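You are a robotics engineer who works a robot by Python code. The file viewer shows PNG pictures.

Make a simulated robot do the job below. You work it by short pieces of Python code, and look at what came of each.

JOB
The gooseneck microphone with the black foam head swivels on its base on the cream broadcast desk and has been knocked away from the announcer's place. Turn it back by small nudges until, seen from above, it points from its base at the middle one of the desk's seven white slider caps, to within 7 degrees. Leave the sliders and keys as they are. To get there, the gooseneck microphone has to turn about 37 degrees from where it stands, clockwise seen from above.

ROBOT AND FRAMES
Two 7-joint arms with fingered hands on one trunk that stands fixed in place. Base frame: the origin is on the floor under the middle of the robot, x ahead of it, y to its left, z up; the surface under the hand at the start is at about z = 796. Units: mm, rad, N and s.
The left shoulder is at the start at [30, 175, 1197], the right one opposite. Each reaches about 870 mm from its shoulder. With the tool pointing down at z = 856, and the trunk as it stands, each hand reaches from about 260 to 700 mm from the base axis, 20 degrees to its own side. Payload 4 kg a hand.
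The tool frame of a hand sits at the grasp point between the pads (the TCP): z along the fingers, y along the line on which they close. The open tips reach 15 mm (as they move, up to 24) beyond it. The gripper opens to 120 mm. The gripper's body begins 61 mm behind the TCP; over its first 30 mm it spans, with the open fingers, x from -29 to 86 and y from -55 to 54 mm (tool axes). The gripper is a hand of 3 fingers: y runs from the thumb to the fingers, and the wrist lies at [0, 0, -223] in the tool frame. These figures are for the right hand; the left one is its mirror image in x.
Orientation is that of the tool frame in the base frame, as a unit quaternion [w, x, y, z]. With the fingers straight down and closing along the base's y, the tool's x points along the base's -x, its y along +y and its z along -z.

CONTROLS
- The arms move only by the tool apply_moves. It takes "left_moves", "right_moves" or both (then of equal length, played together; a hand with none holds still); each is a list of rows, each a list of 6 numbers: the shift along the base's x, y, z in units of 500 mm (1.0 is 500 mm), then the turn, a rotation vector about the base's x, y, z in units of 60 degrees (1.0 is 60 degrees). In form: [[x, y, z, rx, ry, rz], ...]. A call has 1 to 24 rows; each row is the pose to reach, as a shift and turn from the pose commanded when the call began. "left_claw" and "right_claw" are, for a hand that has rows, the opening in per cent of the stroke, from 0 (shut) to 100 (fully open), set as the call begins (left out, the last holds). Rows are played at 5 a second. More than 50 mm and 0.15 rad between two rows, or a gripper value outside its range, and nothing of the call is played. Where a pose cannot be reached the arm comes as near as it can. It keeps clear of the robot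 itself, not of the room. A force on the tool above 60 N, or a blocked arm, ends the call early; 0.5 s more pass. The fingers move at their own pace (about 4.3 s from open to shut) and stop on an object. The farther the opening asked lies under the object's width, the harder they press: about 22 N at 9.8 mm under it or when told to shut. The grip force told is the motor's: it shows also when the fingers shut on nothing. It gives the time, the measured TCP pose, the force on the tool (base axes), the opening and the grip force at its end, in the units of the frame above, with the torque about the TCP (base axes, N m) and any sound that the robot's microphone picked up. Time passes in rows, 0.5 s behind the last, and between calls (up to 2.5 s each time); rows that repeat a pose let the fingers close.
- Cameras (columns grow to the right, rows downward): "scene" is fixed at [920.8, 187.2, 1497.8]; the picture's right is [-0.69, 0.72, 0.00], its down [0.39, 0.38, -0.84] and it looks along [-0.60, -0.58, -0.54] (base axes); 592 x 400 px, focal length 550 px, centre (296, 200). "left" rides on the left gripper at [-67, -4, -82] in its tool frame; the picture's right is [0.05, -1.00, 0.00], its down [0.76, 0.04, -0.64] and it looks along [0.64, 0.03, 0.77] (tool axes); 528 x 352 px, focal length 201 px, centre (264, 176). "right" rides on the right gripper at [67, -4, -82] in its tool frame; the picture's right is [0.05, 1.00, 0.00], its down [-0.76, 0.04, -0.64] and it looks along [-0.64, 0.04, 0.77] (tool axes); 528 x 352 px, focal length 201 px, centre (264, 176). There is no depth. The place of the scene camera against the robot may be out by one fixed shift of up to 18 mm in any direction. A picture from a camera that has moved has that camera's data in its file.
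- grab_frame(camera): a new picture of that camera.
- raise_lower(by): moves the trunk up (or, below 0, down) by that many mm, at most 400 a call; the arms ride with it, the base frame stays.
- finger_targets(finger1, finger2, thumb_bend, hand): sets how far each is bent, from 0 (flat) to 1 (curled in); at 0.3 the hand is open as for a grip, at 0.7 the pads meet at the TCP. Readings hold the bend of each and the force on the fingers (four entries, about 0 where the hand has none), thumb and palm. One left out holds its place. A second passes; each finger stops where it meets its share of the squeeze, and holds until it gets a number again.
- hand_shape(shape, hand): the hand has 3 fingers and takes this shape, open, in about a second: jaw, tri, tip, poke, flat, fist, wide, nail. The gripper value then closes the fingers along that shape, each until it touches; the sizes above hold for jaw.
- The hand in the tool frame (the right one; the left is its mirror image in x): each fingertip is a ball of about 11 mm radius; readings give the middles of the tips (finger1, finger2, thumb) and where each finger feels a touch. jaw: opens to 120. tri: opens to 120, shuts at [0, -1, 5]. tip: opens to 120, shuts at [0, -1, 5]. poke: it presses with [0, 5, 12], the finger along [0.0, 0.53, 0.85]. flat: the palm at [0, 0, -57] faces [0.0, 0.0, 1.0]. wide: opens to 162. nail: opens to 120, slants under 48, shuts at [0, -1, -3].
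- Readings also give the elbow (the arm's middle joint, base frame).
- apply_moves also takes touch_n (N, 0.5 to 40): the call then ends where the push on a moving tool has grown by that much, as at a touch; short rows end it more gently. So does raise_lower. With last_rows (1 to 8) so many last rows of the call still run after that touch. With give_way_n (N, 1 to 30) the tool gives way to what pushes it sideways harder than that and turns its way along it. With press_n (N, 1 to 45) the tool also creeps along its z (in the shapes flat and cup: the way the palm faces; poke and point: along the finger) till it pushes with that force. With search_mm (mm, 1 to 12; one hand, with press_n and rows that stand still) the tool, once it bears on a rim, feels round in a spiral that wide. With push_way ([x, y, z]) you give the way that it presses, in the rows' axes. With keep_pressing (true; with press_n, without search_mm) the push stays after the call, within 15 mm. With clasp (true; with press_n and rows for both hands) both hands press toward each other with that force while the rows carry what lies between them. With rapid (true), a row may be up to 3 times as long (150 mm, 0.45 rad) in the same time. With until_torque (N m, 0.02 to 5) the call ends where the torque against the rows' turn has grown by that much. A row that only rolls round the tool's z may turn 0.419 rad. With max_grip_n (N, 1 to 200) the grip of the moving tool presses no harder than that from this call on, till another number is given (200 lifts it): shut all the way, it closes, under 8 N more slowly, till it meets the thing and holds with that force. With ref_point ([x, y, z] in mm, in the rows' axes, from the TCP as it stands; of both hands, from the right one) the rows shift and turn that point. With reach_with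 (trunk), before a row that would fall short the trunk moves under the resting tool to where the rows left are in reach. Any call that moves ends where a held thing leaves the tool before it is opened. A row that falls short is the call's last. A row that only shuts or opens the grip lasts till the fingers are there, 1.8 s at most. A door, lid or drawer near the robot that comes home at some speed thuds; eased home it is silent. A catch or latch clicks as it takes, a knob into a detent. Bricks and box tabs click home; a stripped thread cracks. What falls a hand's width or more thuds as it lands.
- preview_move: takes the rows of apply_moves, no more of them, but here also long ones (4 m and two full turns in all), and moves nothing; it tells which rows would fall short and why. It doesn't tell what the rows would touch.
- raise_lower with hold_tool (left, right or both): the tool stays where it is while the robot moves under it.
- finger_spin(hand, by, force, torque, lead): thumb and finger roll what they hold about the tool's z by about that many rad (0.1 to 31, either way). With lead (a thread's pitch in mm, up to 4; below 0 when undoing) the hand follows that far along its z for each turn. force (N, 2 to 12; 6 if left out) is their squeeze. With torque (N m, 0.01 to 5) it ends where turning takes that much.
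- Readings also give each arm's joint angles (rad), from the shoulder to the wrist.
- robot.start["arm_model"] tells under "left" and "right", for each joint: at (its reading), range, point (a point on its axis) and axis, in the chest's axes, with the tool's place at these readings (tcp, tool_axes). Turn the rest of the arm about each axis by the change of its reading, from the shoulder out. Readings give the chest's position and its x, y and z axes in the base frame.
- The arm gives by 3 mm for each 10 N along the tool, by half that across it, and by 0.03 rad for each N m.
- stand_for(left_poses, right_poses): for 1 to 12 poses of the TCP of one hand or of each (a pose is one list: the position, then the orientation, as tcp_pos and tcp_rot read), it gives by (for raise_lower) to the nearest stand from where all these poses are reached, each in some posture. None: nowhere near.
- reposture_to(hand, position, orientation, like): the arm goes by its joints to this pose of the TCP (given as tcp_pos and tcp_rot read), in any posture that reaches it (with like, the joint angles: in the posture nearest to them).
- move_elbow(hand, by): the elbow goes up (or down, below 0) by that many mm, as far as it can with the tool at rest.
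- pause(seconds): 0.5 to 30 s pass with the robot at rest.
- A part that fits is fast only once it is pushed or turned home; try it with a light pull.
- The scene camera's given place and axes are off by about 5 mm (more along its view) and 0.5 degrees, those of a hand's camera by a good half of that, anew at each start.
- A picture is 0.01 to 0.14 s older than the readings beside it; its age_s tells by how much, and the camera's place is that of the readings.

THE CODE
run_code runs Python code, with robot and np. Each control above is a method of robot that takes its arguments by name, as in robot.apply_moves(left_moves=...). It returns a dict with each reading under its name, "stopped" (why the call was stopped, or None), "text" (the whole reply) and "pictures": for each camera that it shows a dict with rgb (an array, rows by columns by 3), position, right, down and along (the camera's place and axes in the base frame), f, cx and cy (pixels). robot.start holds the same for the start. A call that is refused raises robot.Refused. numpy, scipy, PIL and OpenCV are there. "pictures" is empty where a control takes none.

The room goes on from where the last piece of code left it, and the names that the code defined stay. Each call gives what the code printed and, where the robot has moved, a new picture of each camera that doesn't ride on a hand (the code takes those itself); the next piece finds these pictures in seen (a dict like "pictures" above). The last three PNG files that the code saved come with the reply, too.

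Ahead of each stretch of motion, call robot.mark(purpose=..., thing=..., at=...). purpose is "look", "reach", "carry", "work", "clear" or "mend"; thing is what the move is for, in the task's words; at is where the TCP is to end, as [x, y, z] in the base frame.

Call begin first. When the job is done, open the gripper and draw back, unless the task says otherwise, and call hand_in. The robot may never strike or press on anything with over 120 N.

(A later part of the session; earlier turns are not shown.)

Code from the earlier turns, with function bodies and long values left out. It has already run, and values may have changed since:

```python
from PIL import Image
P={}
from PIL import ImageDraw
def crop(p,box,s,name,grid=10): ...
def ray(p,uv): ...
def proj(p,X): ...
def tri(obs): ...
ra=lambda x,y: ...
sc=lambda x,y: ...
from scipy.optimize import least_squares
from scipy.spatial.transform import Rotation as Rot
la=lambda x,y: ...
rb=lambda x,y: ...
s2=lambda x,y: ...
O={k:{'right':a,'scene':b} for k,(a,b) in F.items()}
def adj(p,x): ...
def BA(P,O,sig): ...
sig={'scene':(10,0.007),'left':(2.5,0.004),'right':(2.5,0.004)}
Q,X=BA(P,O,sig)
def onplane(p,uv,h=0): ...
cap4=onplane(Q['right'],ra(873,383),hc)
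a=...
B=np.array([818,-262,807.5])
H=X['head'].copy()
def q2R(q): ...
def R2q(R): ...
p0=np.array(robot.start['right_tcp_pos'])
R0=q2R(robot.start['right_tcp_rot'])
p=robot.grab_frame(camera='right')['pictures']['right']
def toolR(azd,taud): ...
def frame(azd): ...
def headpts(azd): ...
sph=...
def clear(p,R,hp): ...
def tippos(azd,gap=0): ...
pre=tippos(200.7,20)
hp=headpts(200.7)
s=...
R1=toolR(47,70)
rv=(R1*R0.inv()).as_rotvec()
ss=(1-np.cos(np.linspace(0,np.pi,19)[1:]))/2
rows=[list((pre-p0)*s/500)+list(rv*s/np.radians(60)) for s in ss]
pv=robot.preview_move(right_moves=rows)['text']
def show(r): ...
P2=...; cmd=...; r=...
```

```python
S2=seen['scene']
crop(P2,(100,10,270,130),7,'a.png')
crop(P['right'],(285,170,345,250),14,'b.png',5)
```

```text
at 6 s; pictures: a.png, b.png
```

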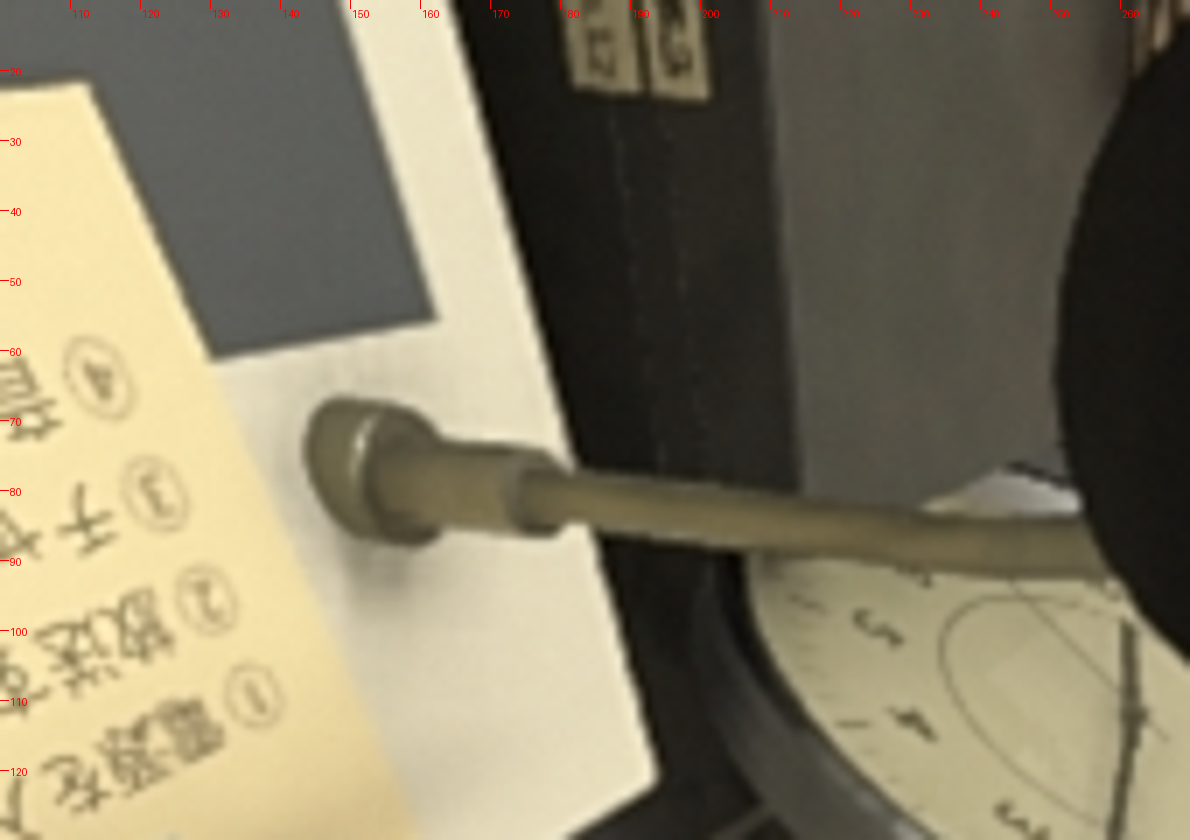

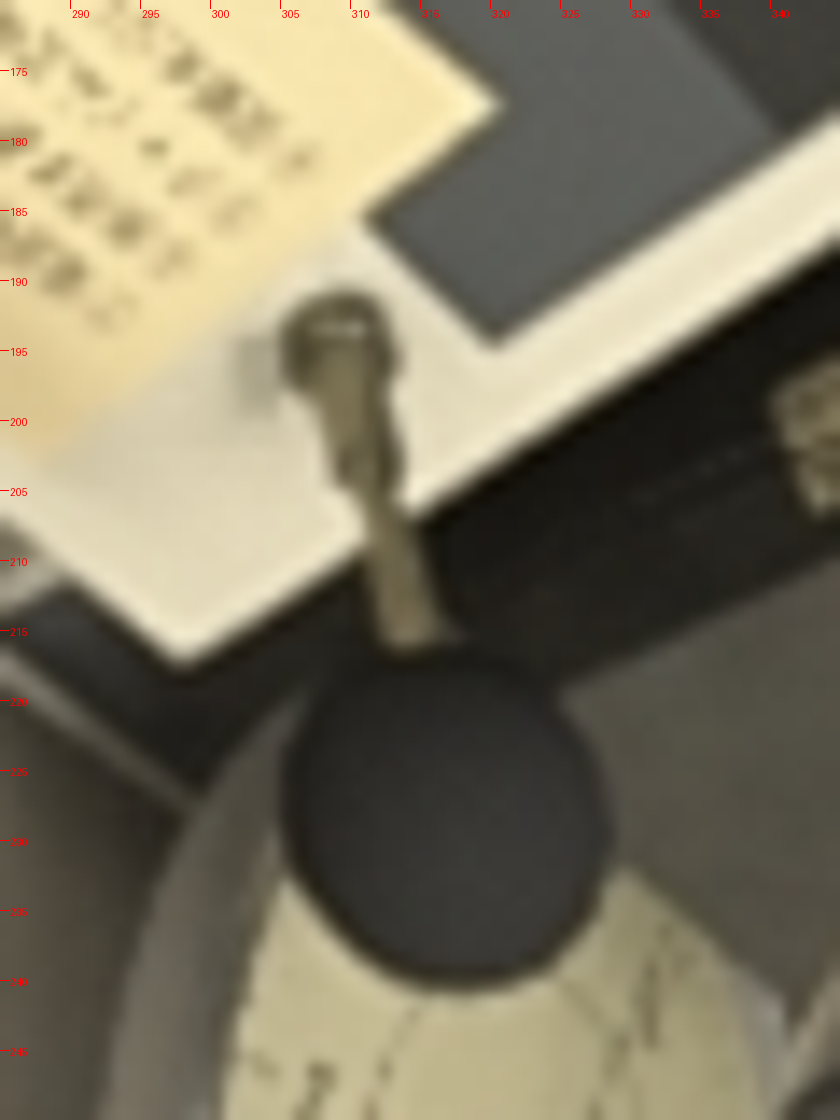

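```python
import cv2
from scipy.ndimage import map_coordinates
r2=lambda x,y:(100+x/7,10+y/7)
rc=lambda x,y:(285+x/14,170+y/14)
P['r2']=P2
O['pap2']={'r2':r2(89,81),'right':rc(506,103)}
O['gcor']={'r2':r2(439,320),'right':rc(496,350)}
O['gp']={'r2':r2(213,360),'right':rc(360,215)}
O['dcor']={'r2':r2(660,781),'right':rc(183,668)}
O['collar']={'r2':r2(375,471),'right':rc(340,352)}
O['sleeve']={'r2':r2(538,493),'right':rc(370,474)}
sig['r2']=(2.5,0.005)
Q,X=BA(P,O,sig)
for k in['pap2','gcor','gp','dcor','collar','sleeve','head','cap1','cap2','paperc','gr2']:print(k,X[k].round(1))
def outline(p,c,r0,r1,angs,thr=25):
    g=cv2.GaussianBlur(p['rgb'].astype(float).mean(2),(0,0),.6);out=[]
    for t in np.radians(angs):
        rr=np.arange(r0,r1,.1);xs=c[0]+rr*np.cos(t);ys=c[1]+rr*np.sin(t)
        v=map_coordinates(g,[ys-.5,xs-.5],order=3,mode='nearest');dv=np.gradient(v)*10;i=np.argmax(dv)
        if dv[i]>thr and ys[i]>1.5:out.append((xs[i],ys[i]))
    return out
def silres(p,pts,c,azd,el,A,Bb):
    e,m=frame(azd);ax=e*np.cos(el)+np.array([0,0,np.sin(el)]);M=np.array([ax/A,m/Bb,np.cross(ax,m)/Bb]);r=[]
    for uv in pts:
        o,d=ray(p,uv);o2=M@(o-c);d2=M@d;d2/=np.linalg.norm(d2);r.append((np.linalg.norm(np.cross(o2,d2))-1)*Bb)
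    return r
sil={'r2':outline(P2,(303,55),42,68,range(0,360,6),12),'right':outline(P['right'],(317,228.5),9,15,range(0,360,12),8),'scene':outline(P['scene'],(136.4,263),16,28,range(0,360,8),30)}
f=lambda x:np.concatenate([silres(Q[c],sil[c],x[:3],200.7,*x[3:]) for c in sil])
s=least_squares(f,[*H,.3,32,23],loss='soft_l1',f_scale=.5);print(s.x,np.degrees(s.x[3]),np.sqrt(np.mean(s.fun**2)));hx=s.x
Bn=X['collar'];o,d=ray(Q['right'],ra(873,383));cap4=o+d*((X['cap1'][2]+X['cap2'][2])/2-o[2])/d[2]
print(cap4,a(hx[:3]-Bn)%360,a(cap4-Bn),np.linalg.norm((hx[:3]-Bn)[:2]))
```

```text
scene [-11.7  -6.7 -15. ] [0.45 0.01 0.02]
left [0.6 1.2 1.8] [-0.19 -0.05  0.14]
right [0.9 0.2 0.4] [ 0.11 -0.11 -0.09]
r2 [-1.  -1.  -1.6] [-0.12  0.14 -0.03]
rms 0.3216259061193035
pap2 [ 760.1 -228.4  788.5]
gcor [ 832.5 -215.2  797.9]
gp [ 796.2 -254.8  789.5]
dcor [ 922.7 -281.4  825.3]
collar [ 819.4 -259.6  811. ]
sleeve [ 809.7 -262.9  860.4]
head [ 669.4 -316.4 1052. ]
cap1 [ 540.8 -231.9  797.8]
cap2 [ 559.5 -213.2  796.9]
paperc [ 617.6 -387.9  804.6]
gr2 [ 668.3 -441.   813.6]
[ 6.69277179e+02 -3.16598447e+02  1.05188191e+03  2.52002152e-01
  3.16086381e+01  2.19276560e+01] 14.438659733207446 0.918283666216546
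[ 596.15922007 -175.93685591  797.33673088] 200.79859815071936 159.45382742995028 160.54234689034078
at 6 s; pictures: none, as the robot has not moved
```

```python
B=np.array([818.5,-260.2,809]);RH=159.6
def tippos(azd,gap=0):
    e,m=frame(azd);return np.r_[B[:2],1052]+RH*e-(33.5+gap)*m
def measure(guess):
    s=robot.grab_frame(camera='scene')['pictures']['scene'];p=robot.grab_frame(camera='right')['pictures']['right']
    qs=dict(Q['scene']);qs['rgb']=s['rgb']
    c=np.r_[B[:2],1052]+RH*frame(guess)[0]
    im=Image.fromarray(p['rgb']).resize((1056,704),Image.LANCZOS);d=ImageDraw.Draw(im)
    for Y in (B,c):
        u=proj(p,Y)*2;d.ellipse([u[0]-3,u[1]-3,u[0]+3,u[1]+3],outline=(255,0,0))
    def hull(q):
        e,m=frame(guess);ax=e*np.cos(hx[3])+np.array([0,0,np.sin(hx[3])]);g=np.random.default_rng(0).normal(size=(6000,3));g/=np.linalg.norm(g,axis=1)[:,None]
        pts=c+np.outer(g[:,0]*hx[4],ax)+np.outer(g[:,1]*hx[5],m)+np.outer(g[:,2]*hx[5],np.cross(ax,m))
        return cv2.convexHull(np.array([proj(q,Y) for Y in pts],np.float32))[:,0]
    d.polygon([tuple(u*2) for u in hull(p)],outline=(255,0,0));im.save('a.png')
    crop(s,(60,200,280,400),5,'b.png');im=Image.open('b.png');d=ImageDraw.Draw(im)
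    d.polygon([tuple((u-[60,200])*5) for u in hull(qs)],outline=(255,0,0));im.save('b.png')
    return qs,p
def nudge(pts):
    global cmd
    robot.mark(purpose="work",thing="gooseneck microphone",at=[float(v) for v in pts[-1]])
    r=robot.apply_moves(right_moves=[list((q-cmd)/500)+[0,0,0] for q in pts],touch_n=12);show(r)
    cmd=pts[-1].copy() if r['stopped'] is None else np.array(r['right_tcp_pos'])
    return r
pts=[cmd+(tippos(200.8)-cmd)*s for s in (.25,.5,.75,1)]+[tippos(z) for z in np.linspace(200.8,191,8)[1:]]
r=nudge(pts);S3,P3=measure(191)
```

```text
{'stopped': None, 'time_s': 8.6, 'right_tcp_pos': [667.6, -323.7, 1053.3], 'right_tcp_rot': [0.213, 0.3, 0.763, 0.532], 'right_contact_force': [0.1, -1.3, 0.0], 'right_finger forces': [0.1, 0.0, 0.0, 0.0, 0.4, 0.0], 'right_elbow': [248.8, -419.1, 1262.1], 'right_joint angles': [0.817, 1.037, 0.541, 1.103, 0.642, 0.845, -1.955], 'chest position': [0.3, -1.1, 1197.6]}
['right_touch: [-, -, [7.0, 2.9, 8.2]]', "right joints allow a turn about the tool's z of: [5.061, -1.745]"]
at 9 s; pictures: scene, a.png, b.png
```

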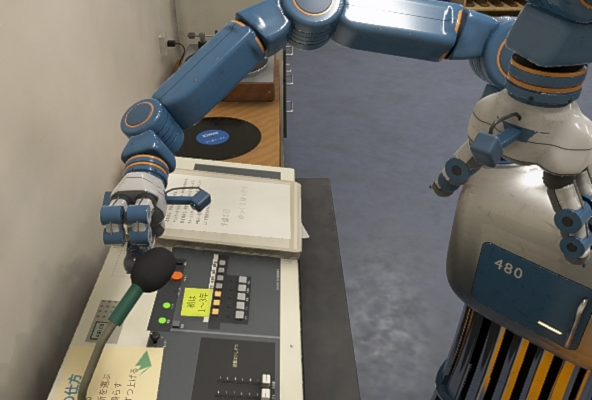

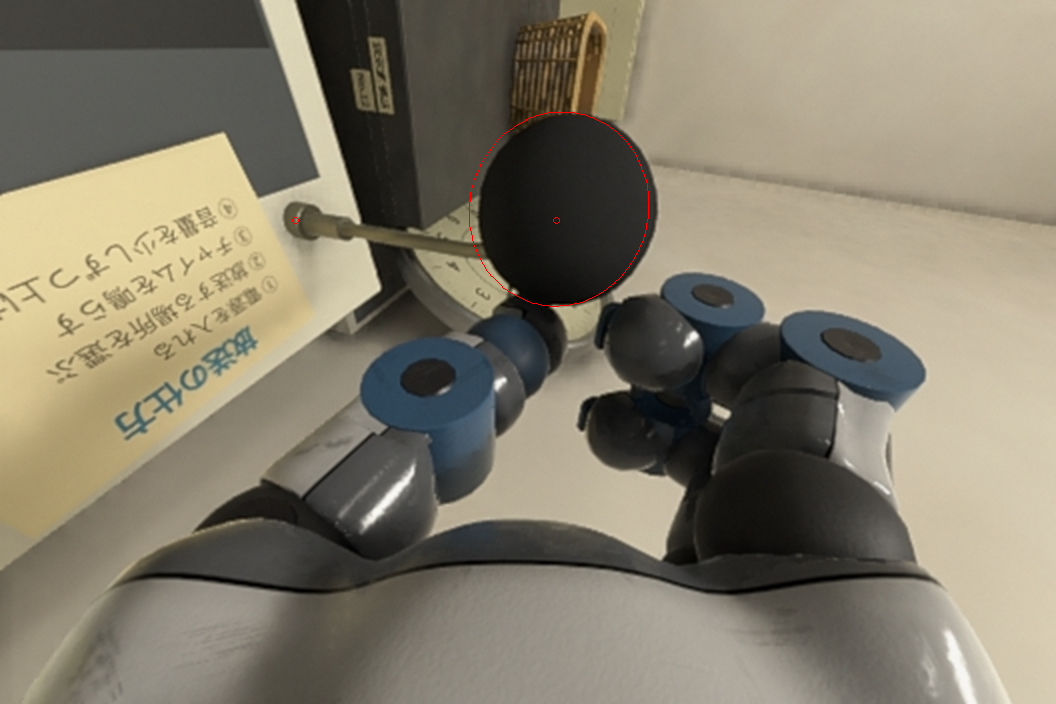

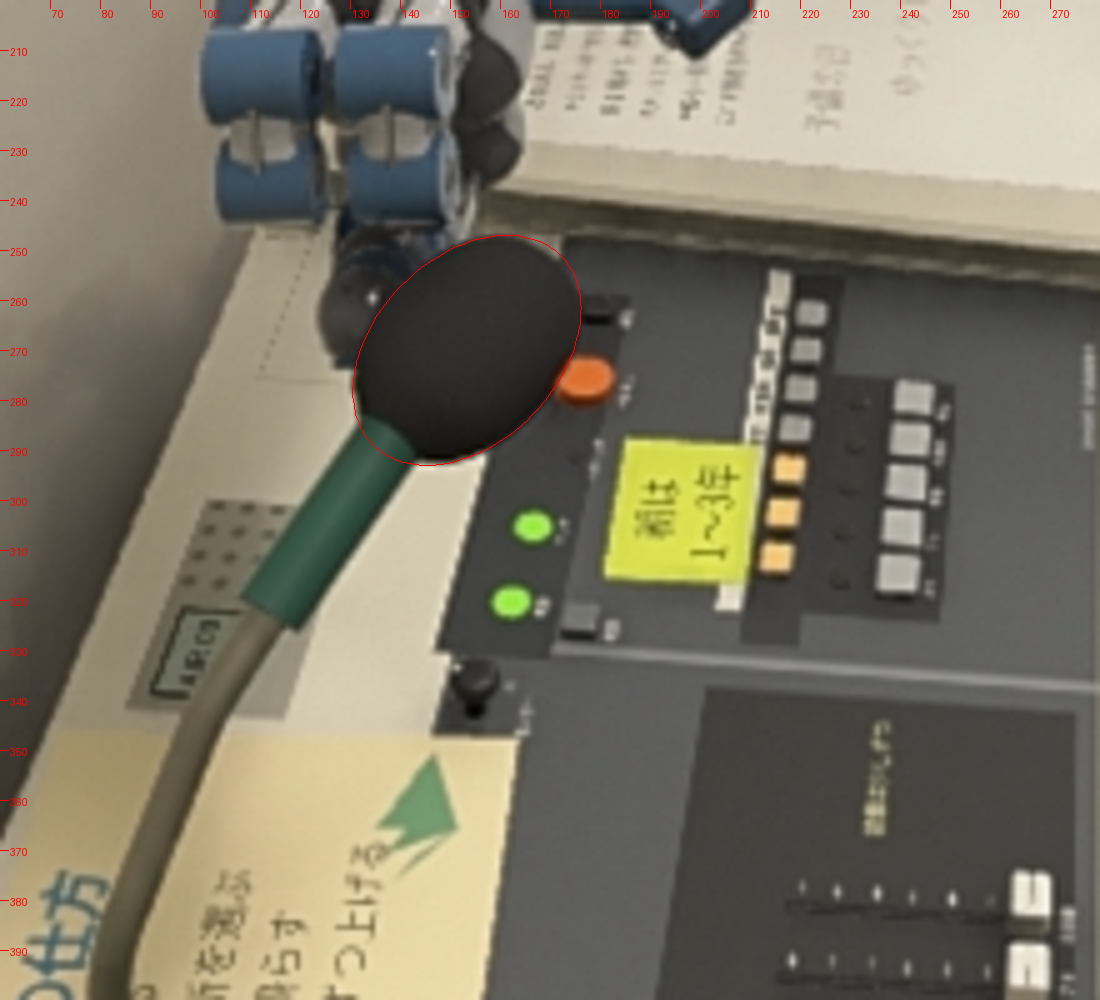

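```python
r=nudge([tippos(z) for z in np.linspace(191,181,8)[1:]])
P4=robot.grab_frame(camera='right')['pictures']['right']
if r['stopped'] is None and np.linalg.norm(r['right_contact_force'])<5:
    r=nudge([tippos(z) for z in np.linspace(181,171,8)[1:]])
S5,P5=measure(171)
```

```text
{'stopped': None, 'time_s': 10.5, 'right_tcp_pos': [660.5, -296.7, 1054.5], 'right_tcp_rot': [0.212, 0.301, 0.763, 0.532], 'right_contact_force': [0.4, 0.1, 0.1], 'right_finger forces': [0.0, 0.1, 0.1, 0.0, 0.8, 0.0], 'right_elbow': [240.8, -419.8, 1273.0], 'right_joint angles': [0.838, 0.997, 0.583, 1.25, 0.674, 0.744, -2.009], 'chest position': [0.3, -1.2, 1197.6]}
['right_touch: [-, -, [6.5, -1.2, 14.5]]', "right joints allow a turn about the tool's z of: [5.236, -1.92]"]
{'stopped': None, 'time_s': 12.9, 'right_tcp_pos': [656.0, -267.1, 1053.2], 'right_tcp_rot': [0.211, 0.3, 0.763, 0.532], 'right_contact_force': [-0.5, -0.3, 0.1], 'right_finger forces': [0.1, 0.0, 0.0, 0.0, 0.0, 0.0], 'right_elbow': [240.4, -421.7, 1281.8], 'right_joint angles': [0.841, 0.983, 0.621, 1.349, 0.7, 0.654, -2.049], 'chest position': [0.3, -1.0, 1197.6]}
["right joints allow a turn about the tool's z of: [5.236, -2.094]"]
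at 13 s; pictures: scene, a.png, b.png
```

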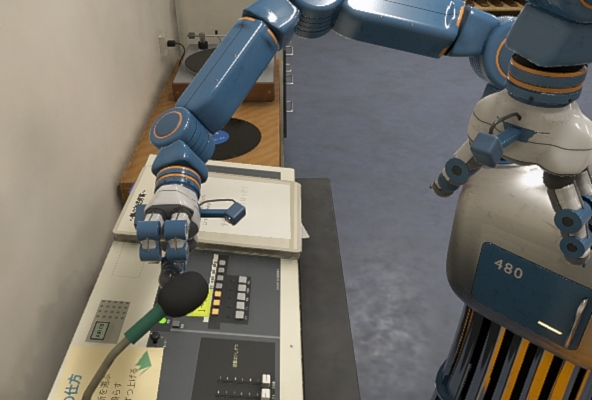

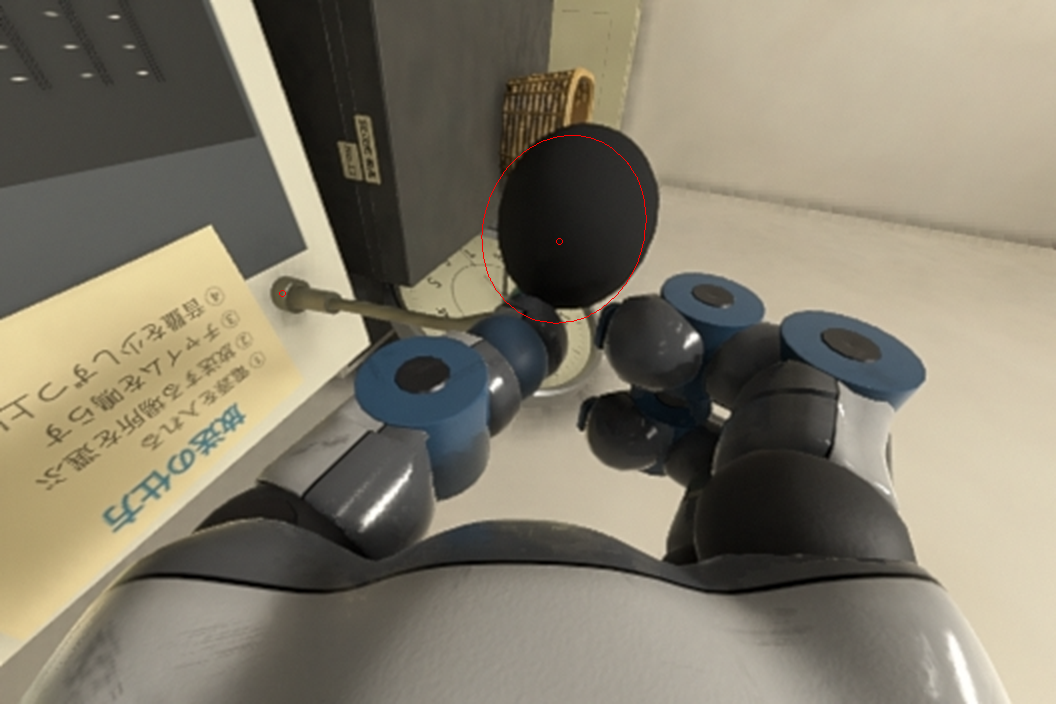

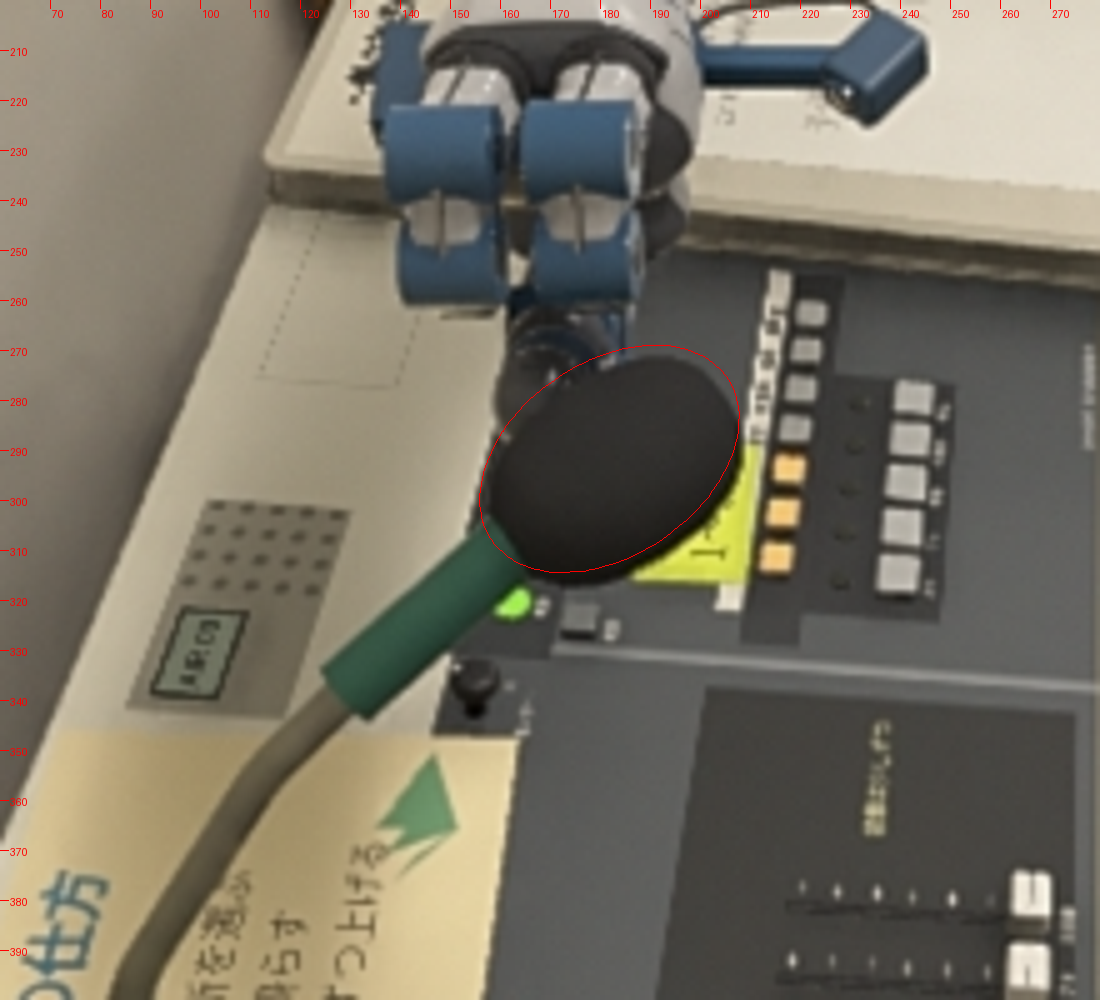

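```python
crop(P5,(90,60,230,190),8,'a.png')
crop(P3,(90,50,230,160),8,'b.png')
crop(P5,(0,0,140,100),8,'c.png')
```

```text
at 13 s; pictures: a.png, b.png, c.png
```

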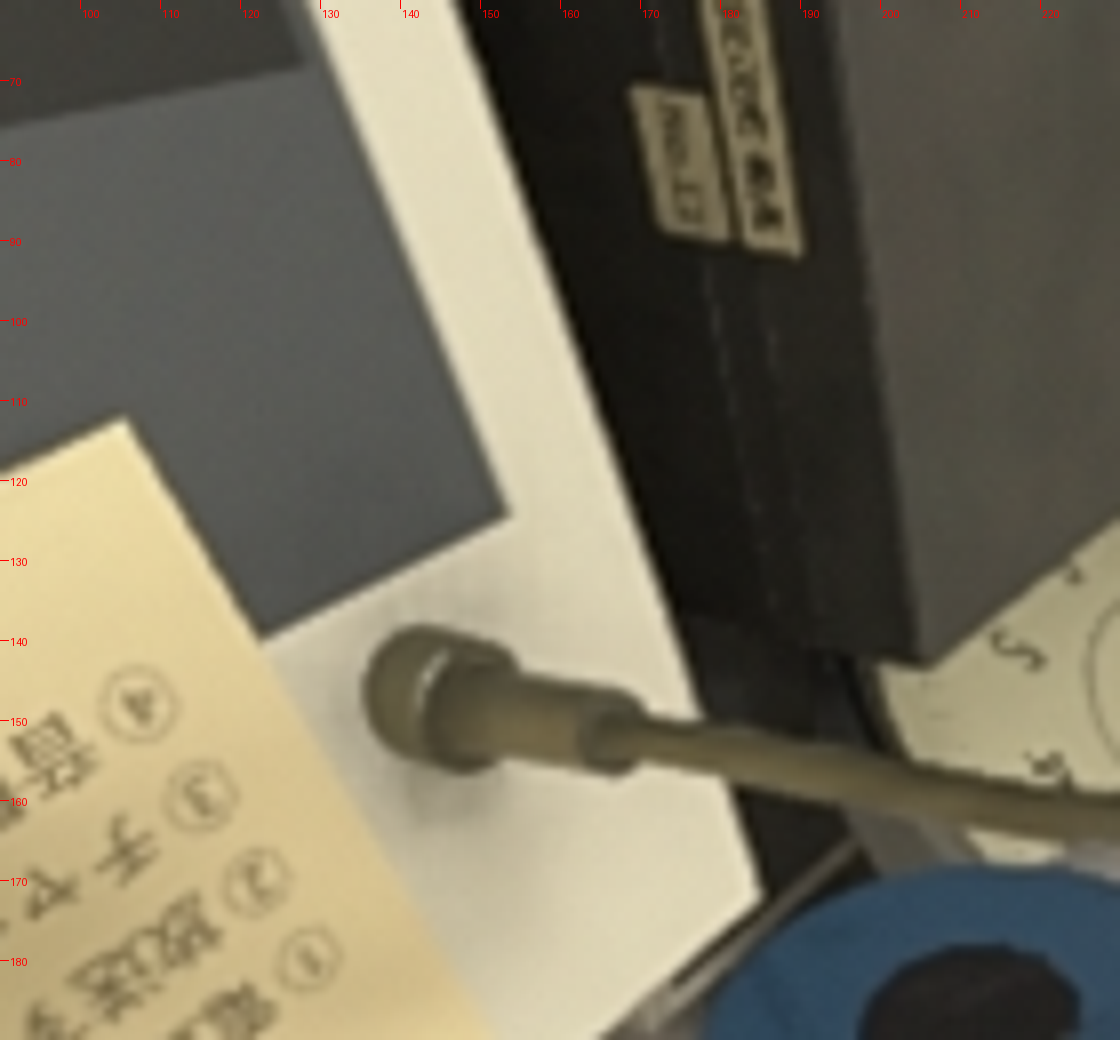

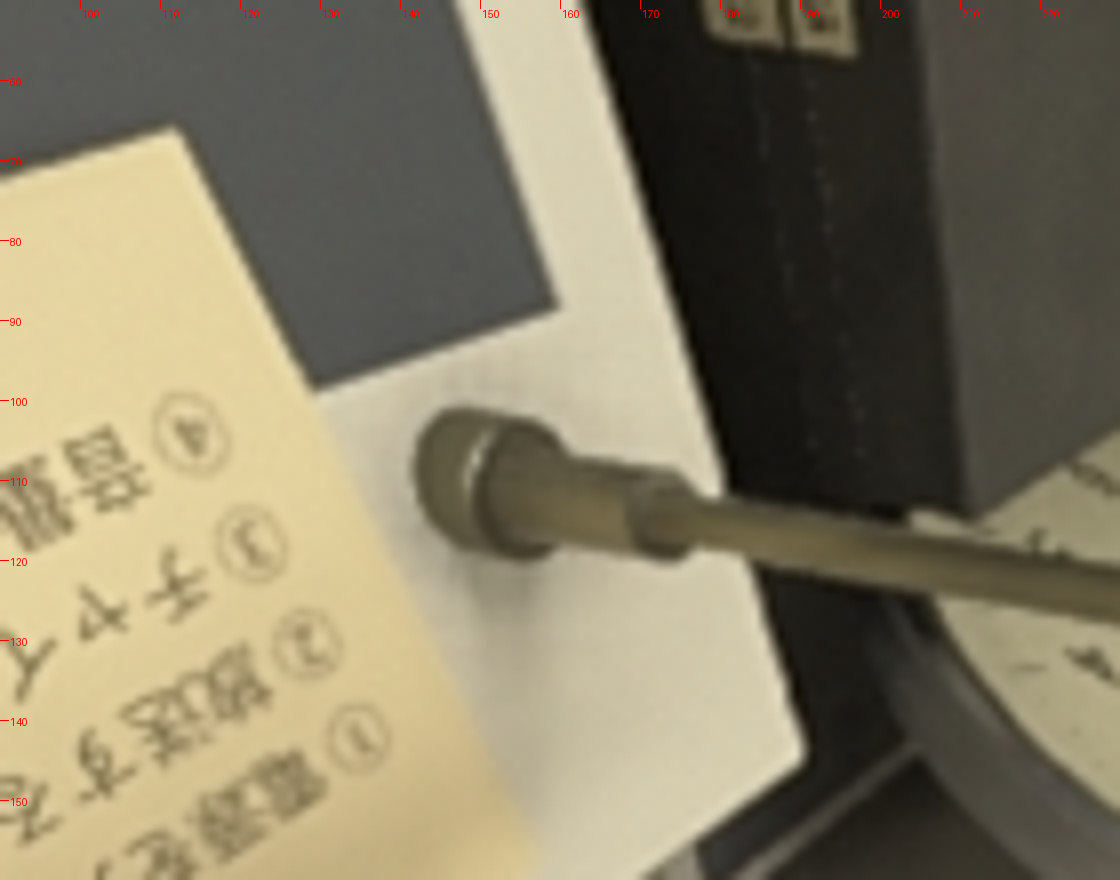

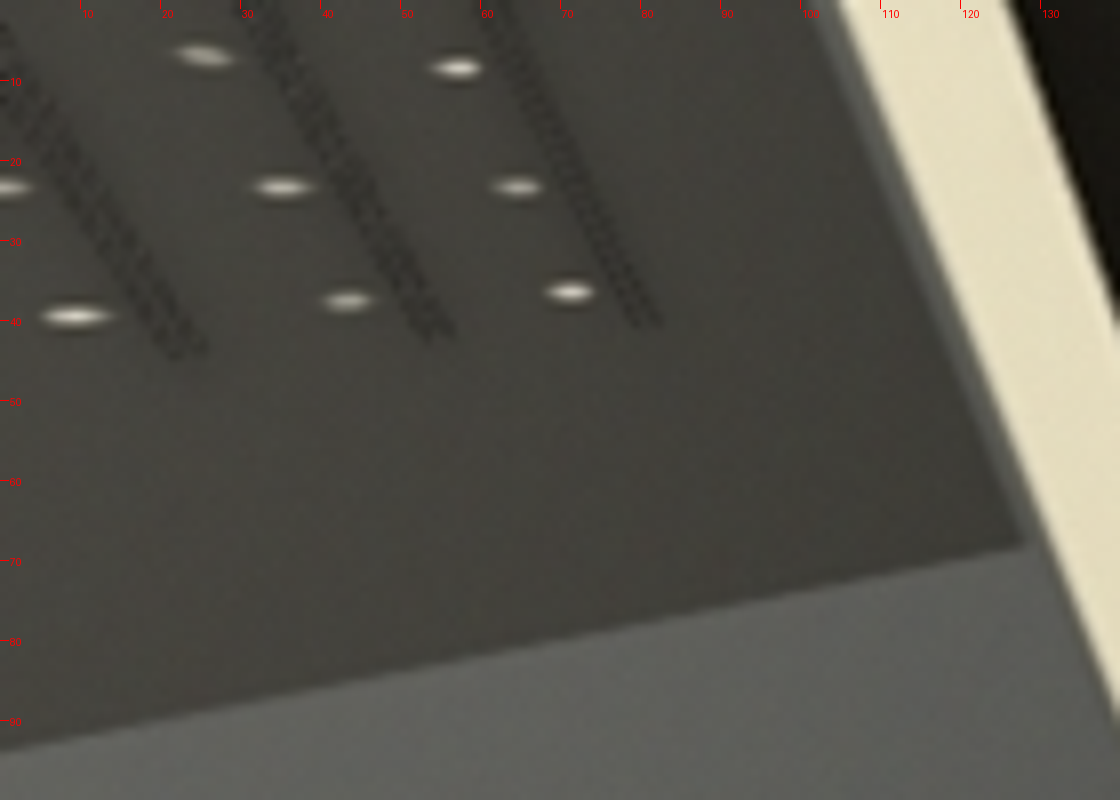

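```python
r5=lambda x,y:(90+x/8,60+y/8)
r3=lambda x,y:(90+x/8,50+y/8)
P['r3']=P3;P['r5']=P5
for k,u5,u3 in [('pap2',(126,416),(176,124)),('gcor',(512,517),(562,308)),('gp',(261,641),(313,392)),('dcor',(765,897),(808,757)),('collar',(442,699),(492,484)),('sleeve',(612,731),(664,515))]:
    O[k]['r5']=r5(*u5);O[k]['r3']=r3(*u3)
sig['r3']=sig['r5']=(2.5,0.005)
Q,X=BA(P,O,sig)
for k in['pap2','gcor','gp','dcor','collar','sleeve','head','cap1','cap2','paperc','gr2']:print(k,X[k].round(1))
Bn=X['collar'];o,d=ray(Q['right'],ra(873,383));cap4=o+d*((X['cap1'][2]+X['cap2'][2])/2-o[2])/d[2]
sb=lambda x,y:(60+x/5,200+y/5)
H5,e=tri([(Q['scene'],sb(614,470)),(Q['r5'],(578/2,216/2))]);print(H5,e)
H3,e=tri([(Q['scene'],sb(466,350)),(Q['r3'],(568/2,208/2))]);print(H3,e)
print('cap',cap4,a(cap4-Bn))
for h in (X['head'],H3,H5):print(a(h-Bn)%360,np.linalg.norm((h-Bn)[:2]))
```

```text
scene [-11.4  -6.9 -14.8] [ 0.39 -0.02  0.03]
left [1.3 1.  2.1] [-0.26 -0.1   0.18]
right [1.4 0.  0.7] [ 0.08 -0.25 -0.07]
r2 [-1.  -1.9 -0.2] [-0.04  0.06 -0.06]
r3 [ 0.   0.2 -0.9] [-0.05  0.1  -0.07]
r5 [-1.1  0.7 -0.8] [0.06 0.11 0.05]
rms 0.3498292738389439
pap2 [ 757.4 -231.6  795.2]
gcor [ 832.6 -216.1  800.7]
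gp [ 790.2 -259.1  799.9]
dcor [ 939.5 -277.2  815.2]
collar [ 824.4 -258.   808. ]
sleeve [ 828.  -254.8  845.5]
head [ 670.4 -316.5 1053. ]
cap1 [ 542.1 -232.4  799. ]
cap2 [ 560.8 -213.7  798.1]
paperc [ 618.9 -388.2  806. ]
gr2 [ 669.5 -441.2  815.1]
[ 664.24777189 -226.55050231 1054.57062067] [2.9, 2.9]
[ 663.66594816 -287.64408529 1053.66258804] [2.0, 2.0]
cap [ 597.44805519 -176.41421232  798.55770484] 160.23832653355328
200.80517053368447 164.7352979949632
190.4622117697238 163.47563648803094
168.90577013830455 163.22637802713183
at 13 s; pictures: none, as the robot has not moved
```

```python
r=nudge([tippos(171-8.6*s) for s in np.sin(np.linspace(0,np.pi/2,10)[1:])])
S6,P6=measure(161)
```

```text
{'stopped': None, 'time_s': 14.9, 'right_tcp_pos': [656.2, -244.3, 1050.9], 'right_tcp_rot': [0.211, 0.3, 0.763, 0.532], 'right_contact_force': [-0.2, -0.8, -0.4], 'right_finger forces': [0.0, 0.0, 0.0, 0.0, 0.7, 0.0], 'right_elbow': [243.5, -418.5, 1280.2], 'right_joint angles': [0.833, 0.981, 0.651, 1.407, 0.719, 0.585, -2.073], 'chest position': [0.2, -1.1, 1197.6]}
['right_touch: [-, -, [7.1, -2.4, 14.3]]', "right joints allow a turn about the tool's z of: [5.236, -2.094]"]
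at 15 s; pictures: scene, a.png, b.png
```

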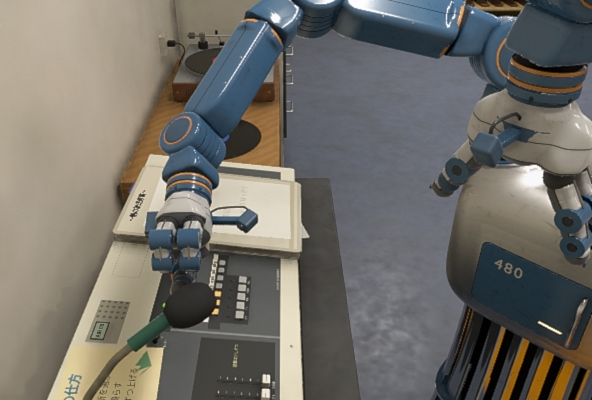

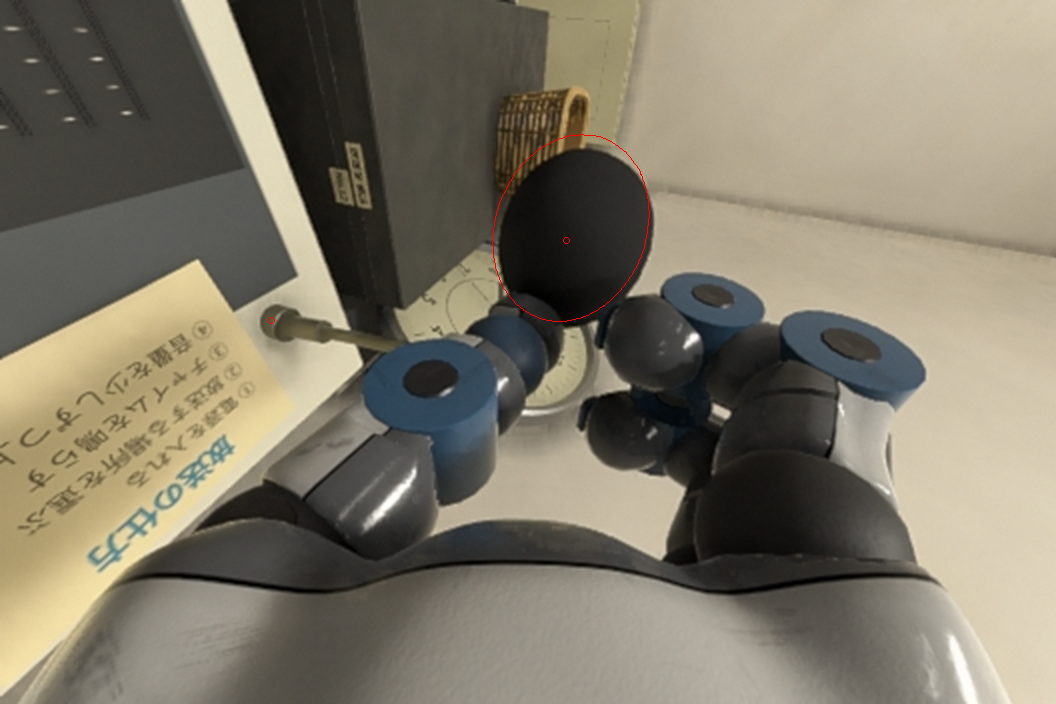

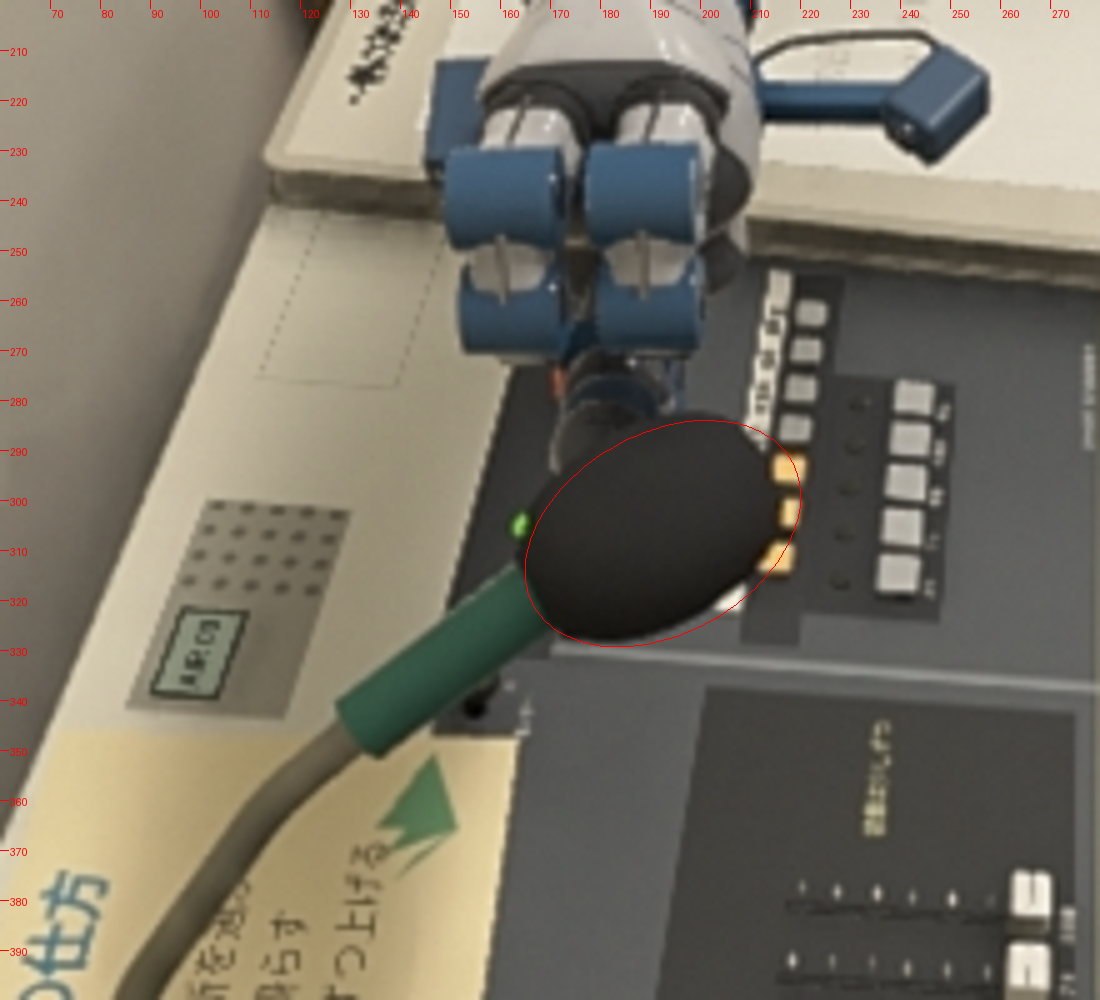

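```python
H6,e=tri([(Q['scene'],sb(650,526)),(P6,(577/2,238/2))]);print(H6,e,a(H6-Bn),a(cap4-Bn))
def azscene(uv,z=1053):
    o,d=ray(Q['scene'],uv);h=o+d*(z-o[2])/d[2];return h.round(1),a(h-Bn)%360,np.linalg.norm((h-Bn)[:2])
for uv in (sc(432,165),sb(466,350),sb(614,470),sb(650,526)):print(azscene(uv))
end=cmd+np.array([-130,-125,70.])
ss=(1-np.cos(np.linspace(0,np.pi,11)[1:]))/2
rows=[list((end-cmd)*s/500)+[0,0,0] for s in ss]
print(end,robot.preview_move(right_moves=rows)['text'])
```

```text
[ 670.1629786  -207.194941   1055.26345429] [1.6, 1.6] 161.78467592089086 160.23832653355328
(array([ 670.5, -316.5, 1053. ]), np.float64(200.823730517951), np.float64(164.7059647026299))
(array([ 663.7, -290.9, 1053. ]), np.float64(191.56969854330393), np.float64(164.10265246651772))
(array([ 663.9, -231.6, 1053. ]), np.float64(170.6686865461322), np.float64(162.6366913386907))
(array([ 669.2, -211.2, 1053. ]), np.float64(163.25282018813564), np.float64(162.148412984068))
[ 526.24137808 -368.87365281 1122.        ] every row is in reach
right fingertips at the last pose, as now bent (base frame): [[511.0, -362.0, 1155.0], [533.0, -383.0, 1155.0], [527.0, -367.0, 1122.0]]
at 15 s; pictures: scene
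```

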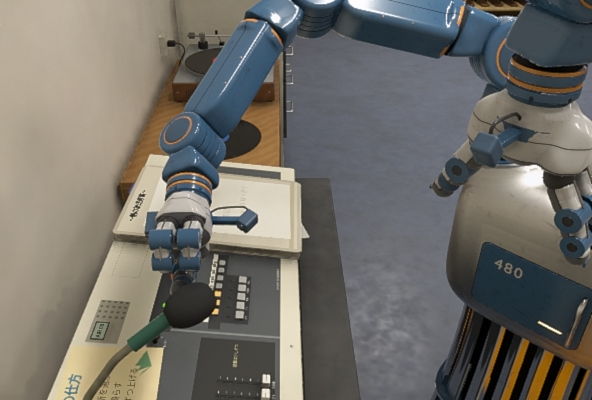

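```python
robot.mark(purpose="clear",thing="gooseneck microphone",at=[float(v) for v in end])
r=robot.apply_moves(right_moves=rows);show(r)
P7=robot.grab_frame(camera='right')['pictures']['right']
if r['stopped'] is None:
    r=robot.hand_shape(shape='jaw',hand='right');print(r['right_gripper_width'])
Image.fromarray(P7['rgb']).resize((1056,704),Image.LANCZOS).save('c.png')
S8,P8=measure(161)
```

```text
{'stopped': None, 'time_s': 17.4, 'right_tcp_pos': [527.0, -366.6, 1124.8], 'right_tcp_rot': [0.211, 0.3, 0.763, 0.532], 'right_contact_force': [0.7, -1.0, -1.1], 'right_finger forces': [0.0, 0.0, 0.0, 0.1, 0.1, 0.1], 'right_elbow': [127.0, -448.3, 1359.2], 'right_joint angles': [1.211, 0.646, 0.682, 1.621, 0.747, 0.899, -2.108], 'chest position': [0.2, -1.1, 1197.3]}
["right joints allow a turn about the tool's z of: [5.236, -2.094]"]
119.8
at 18 s; pictures: scene, c.png, a.png, b.png
```

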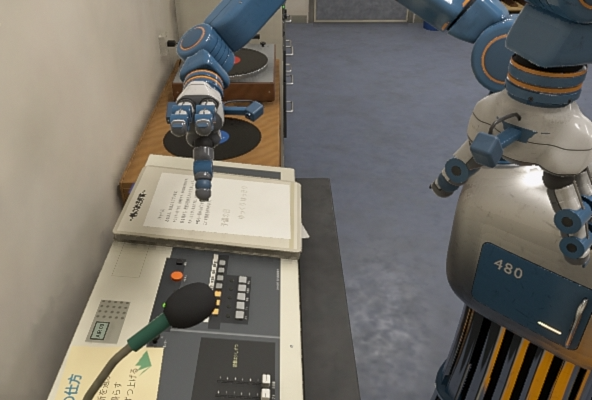

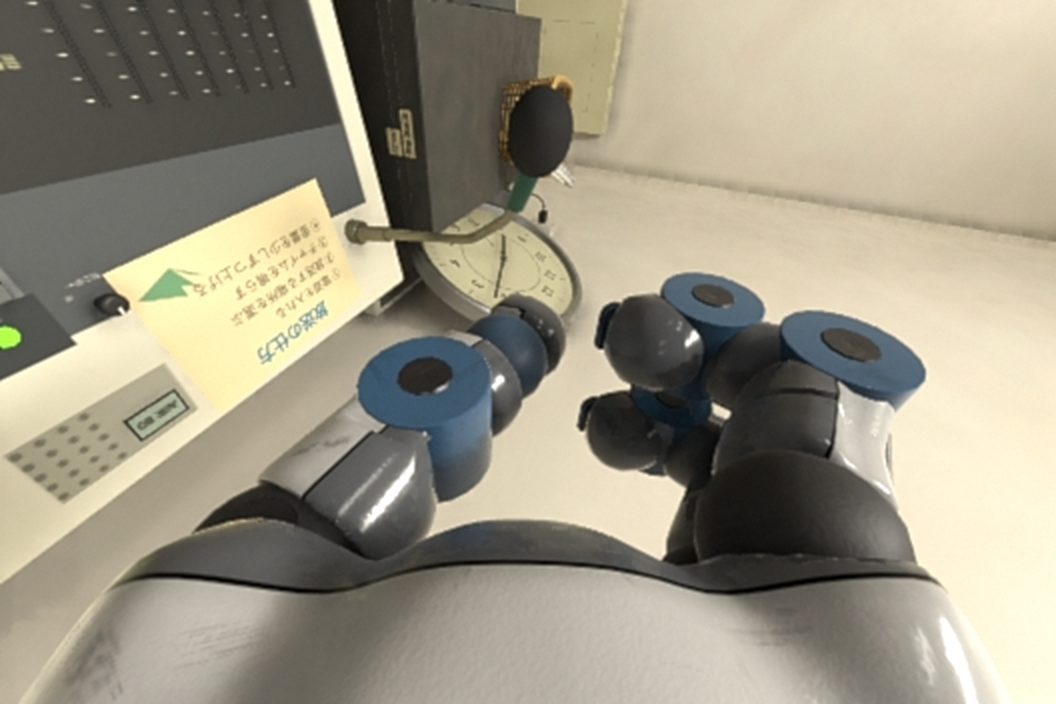

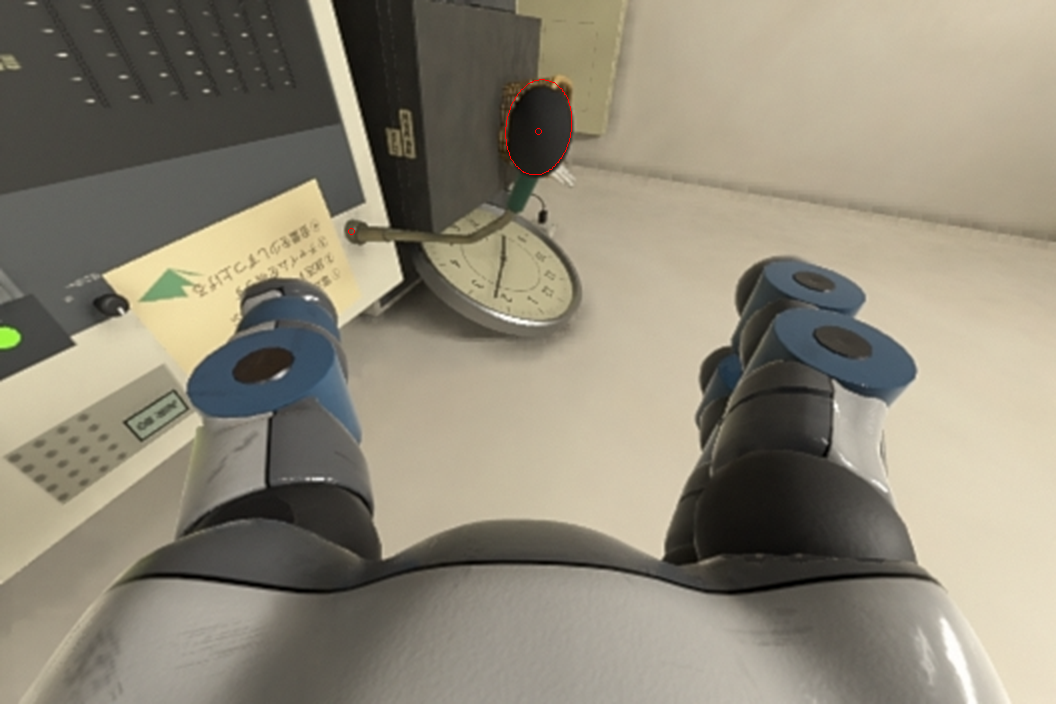

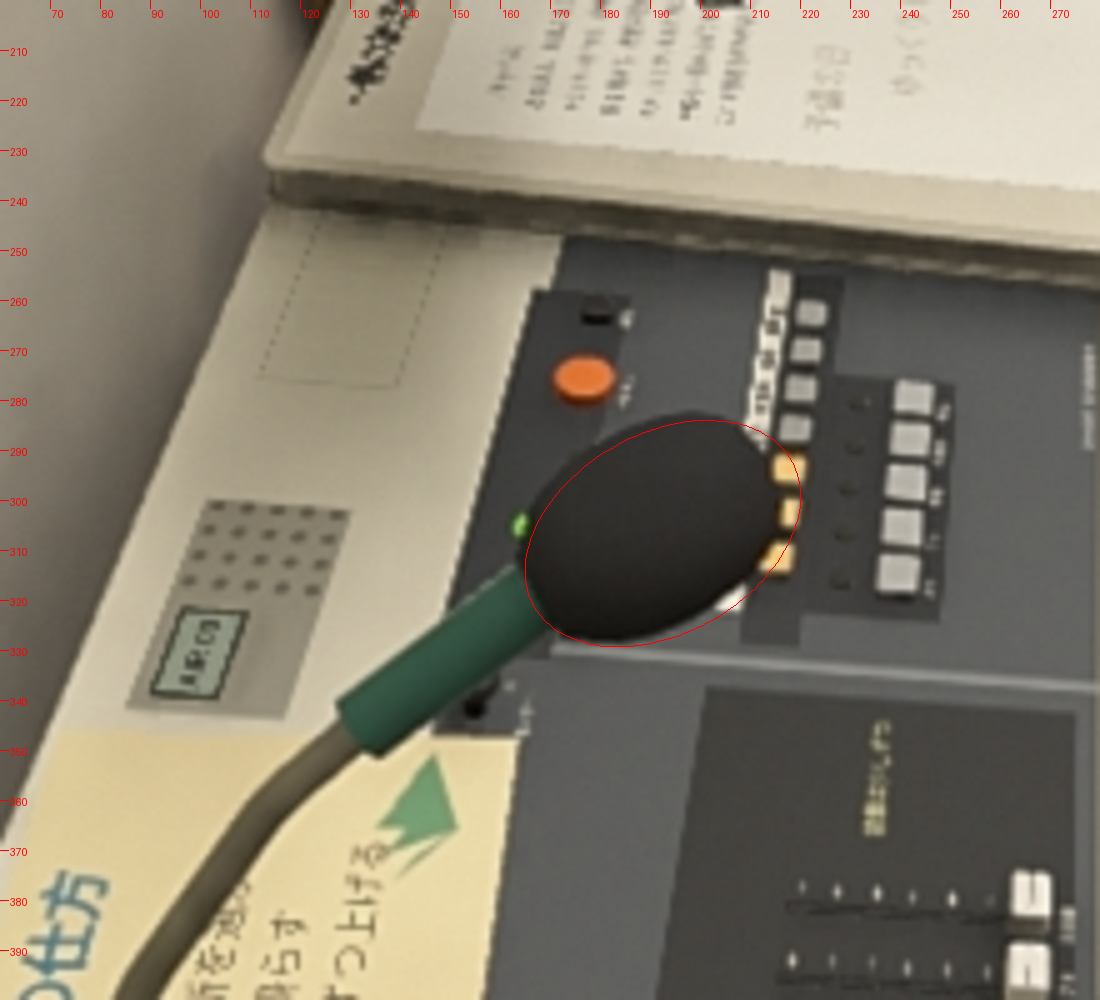

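Request:
hand_in()

```text
Handed in.
```

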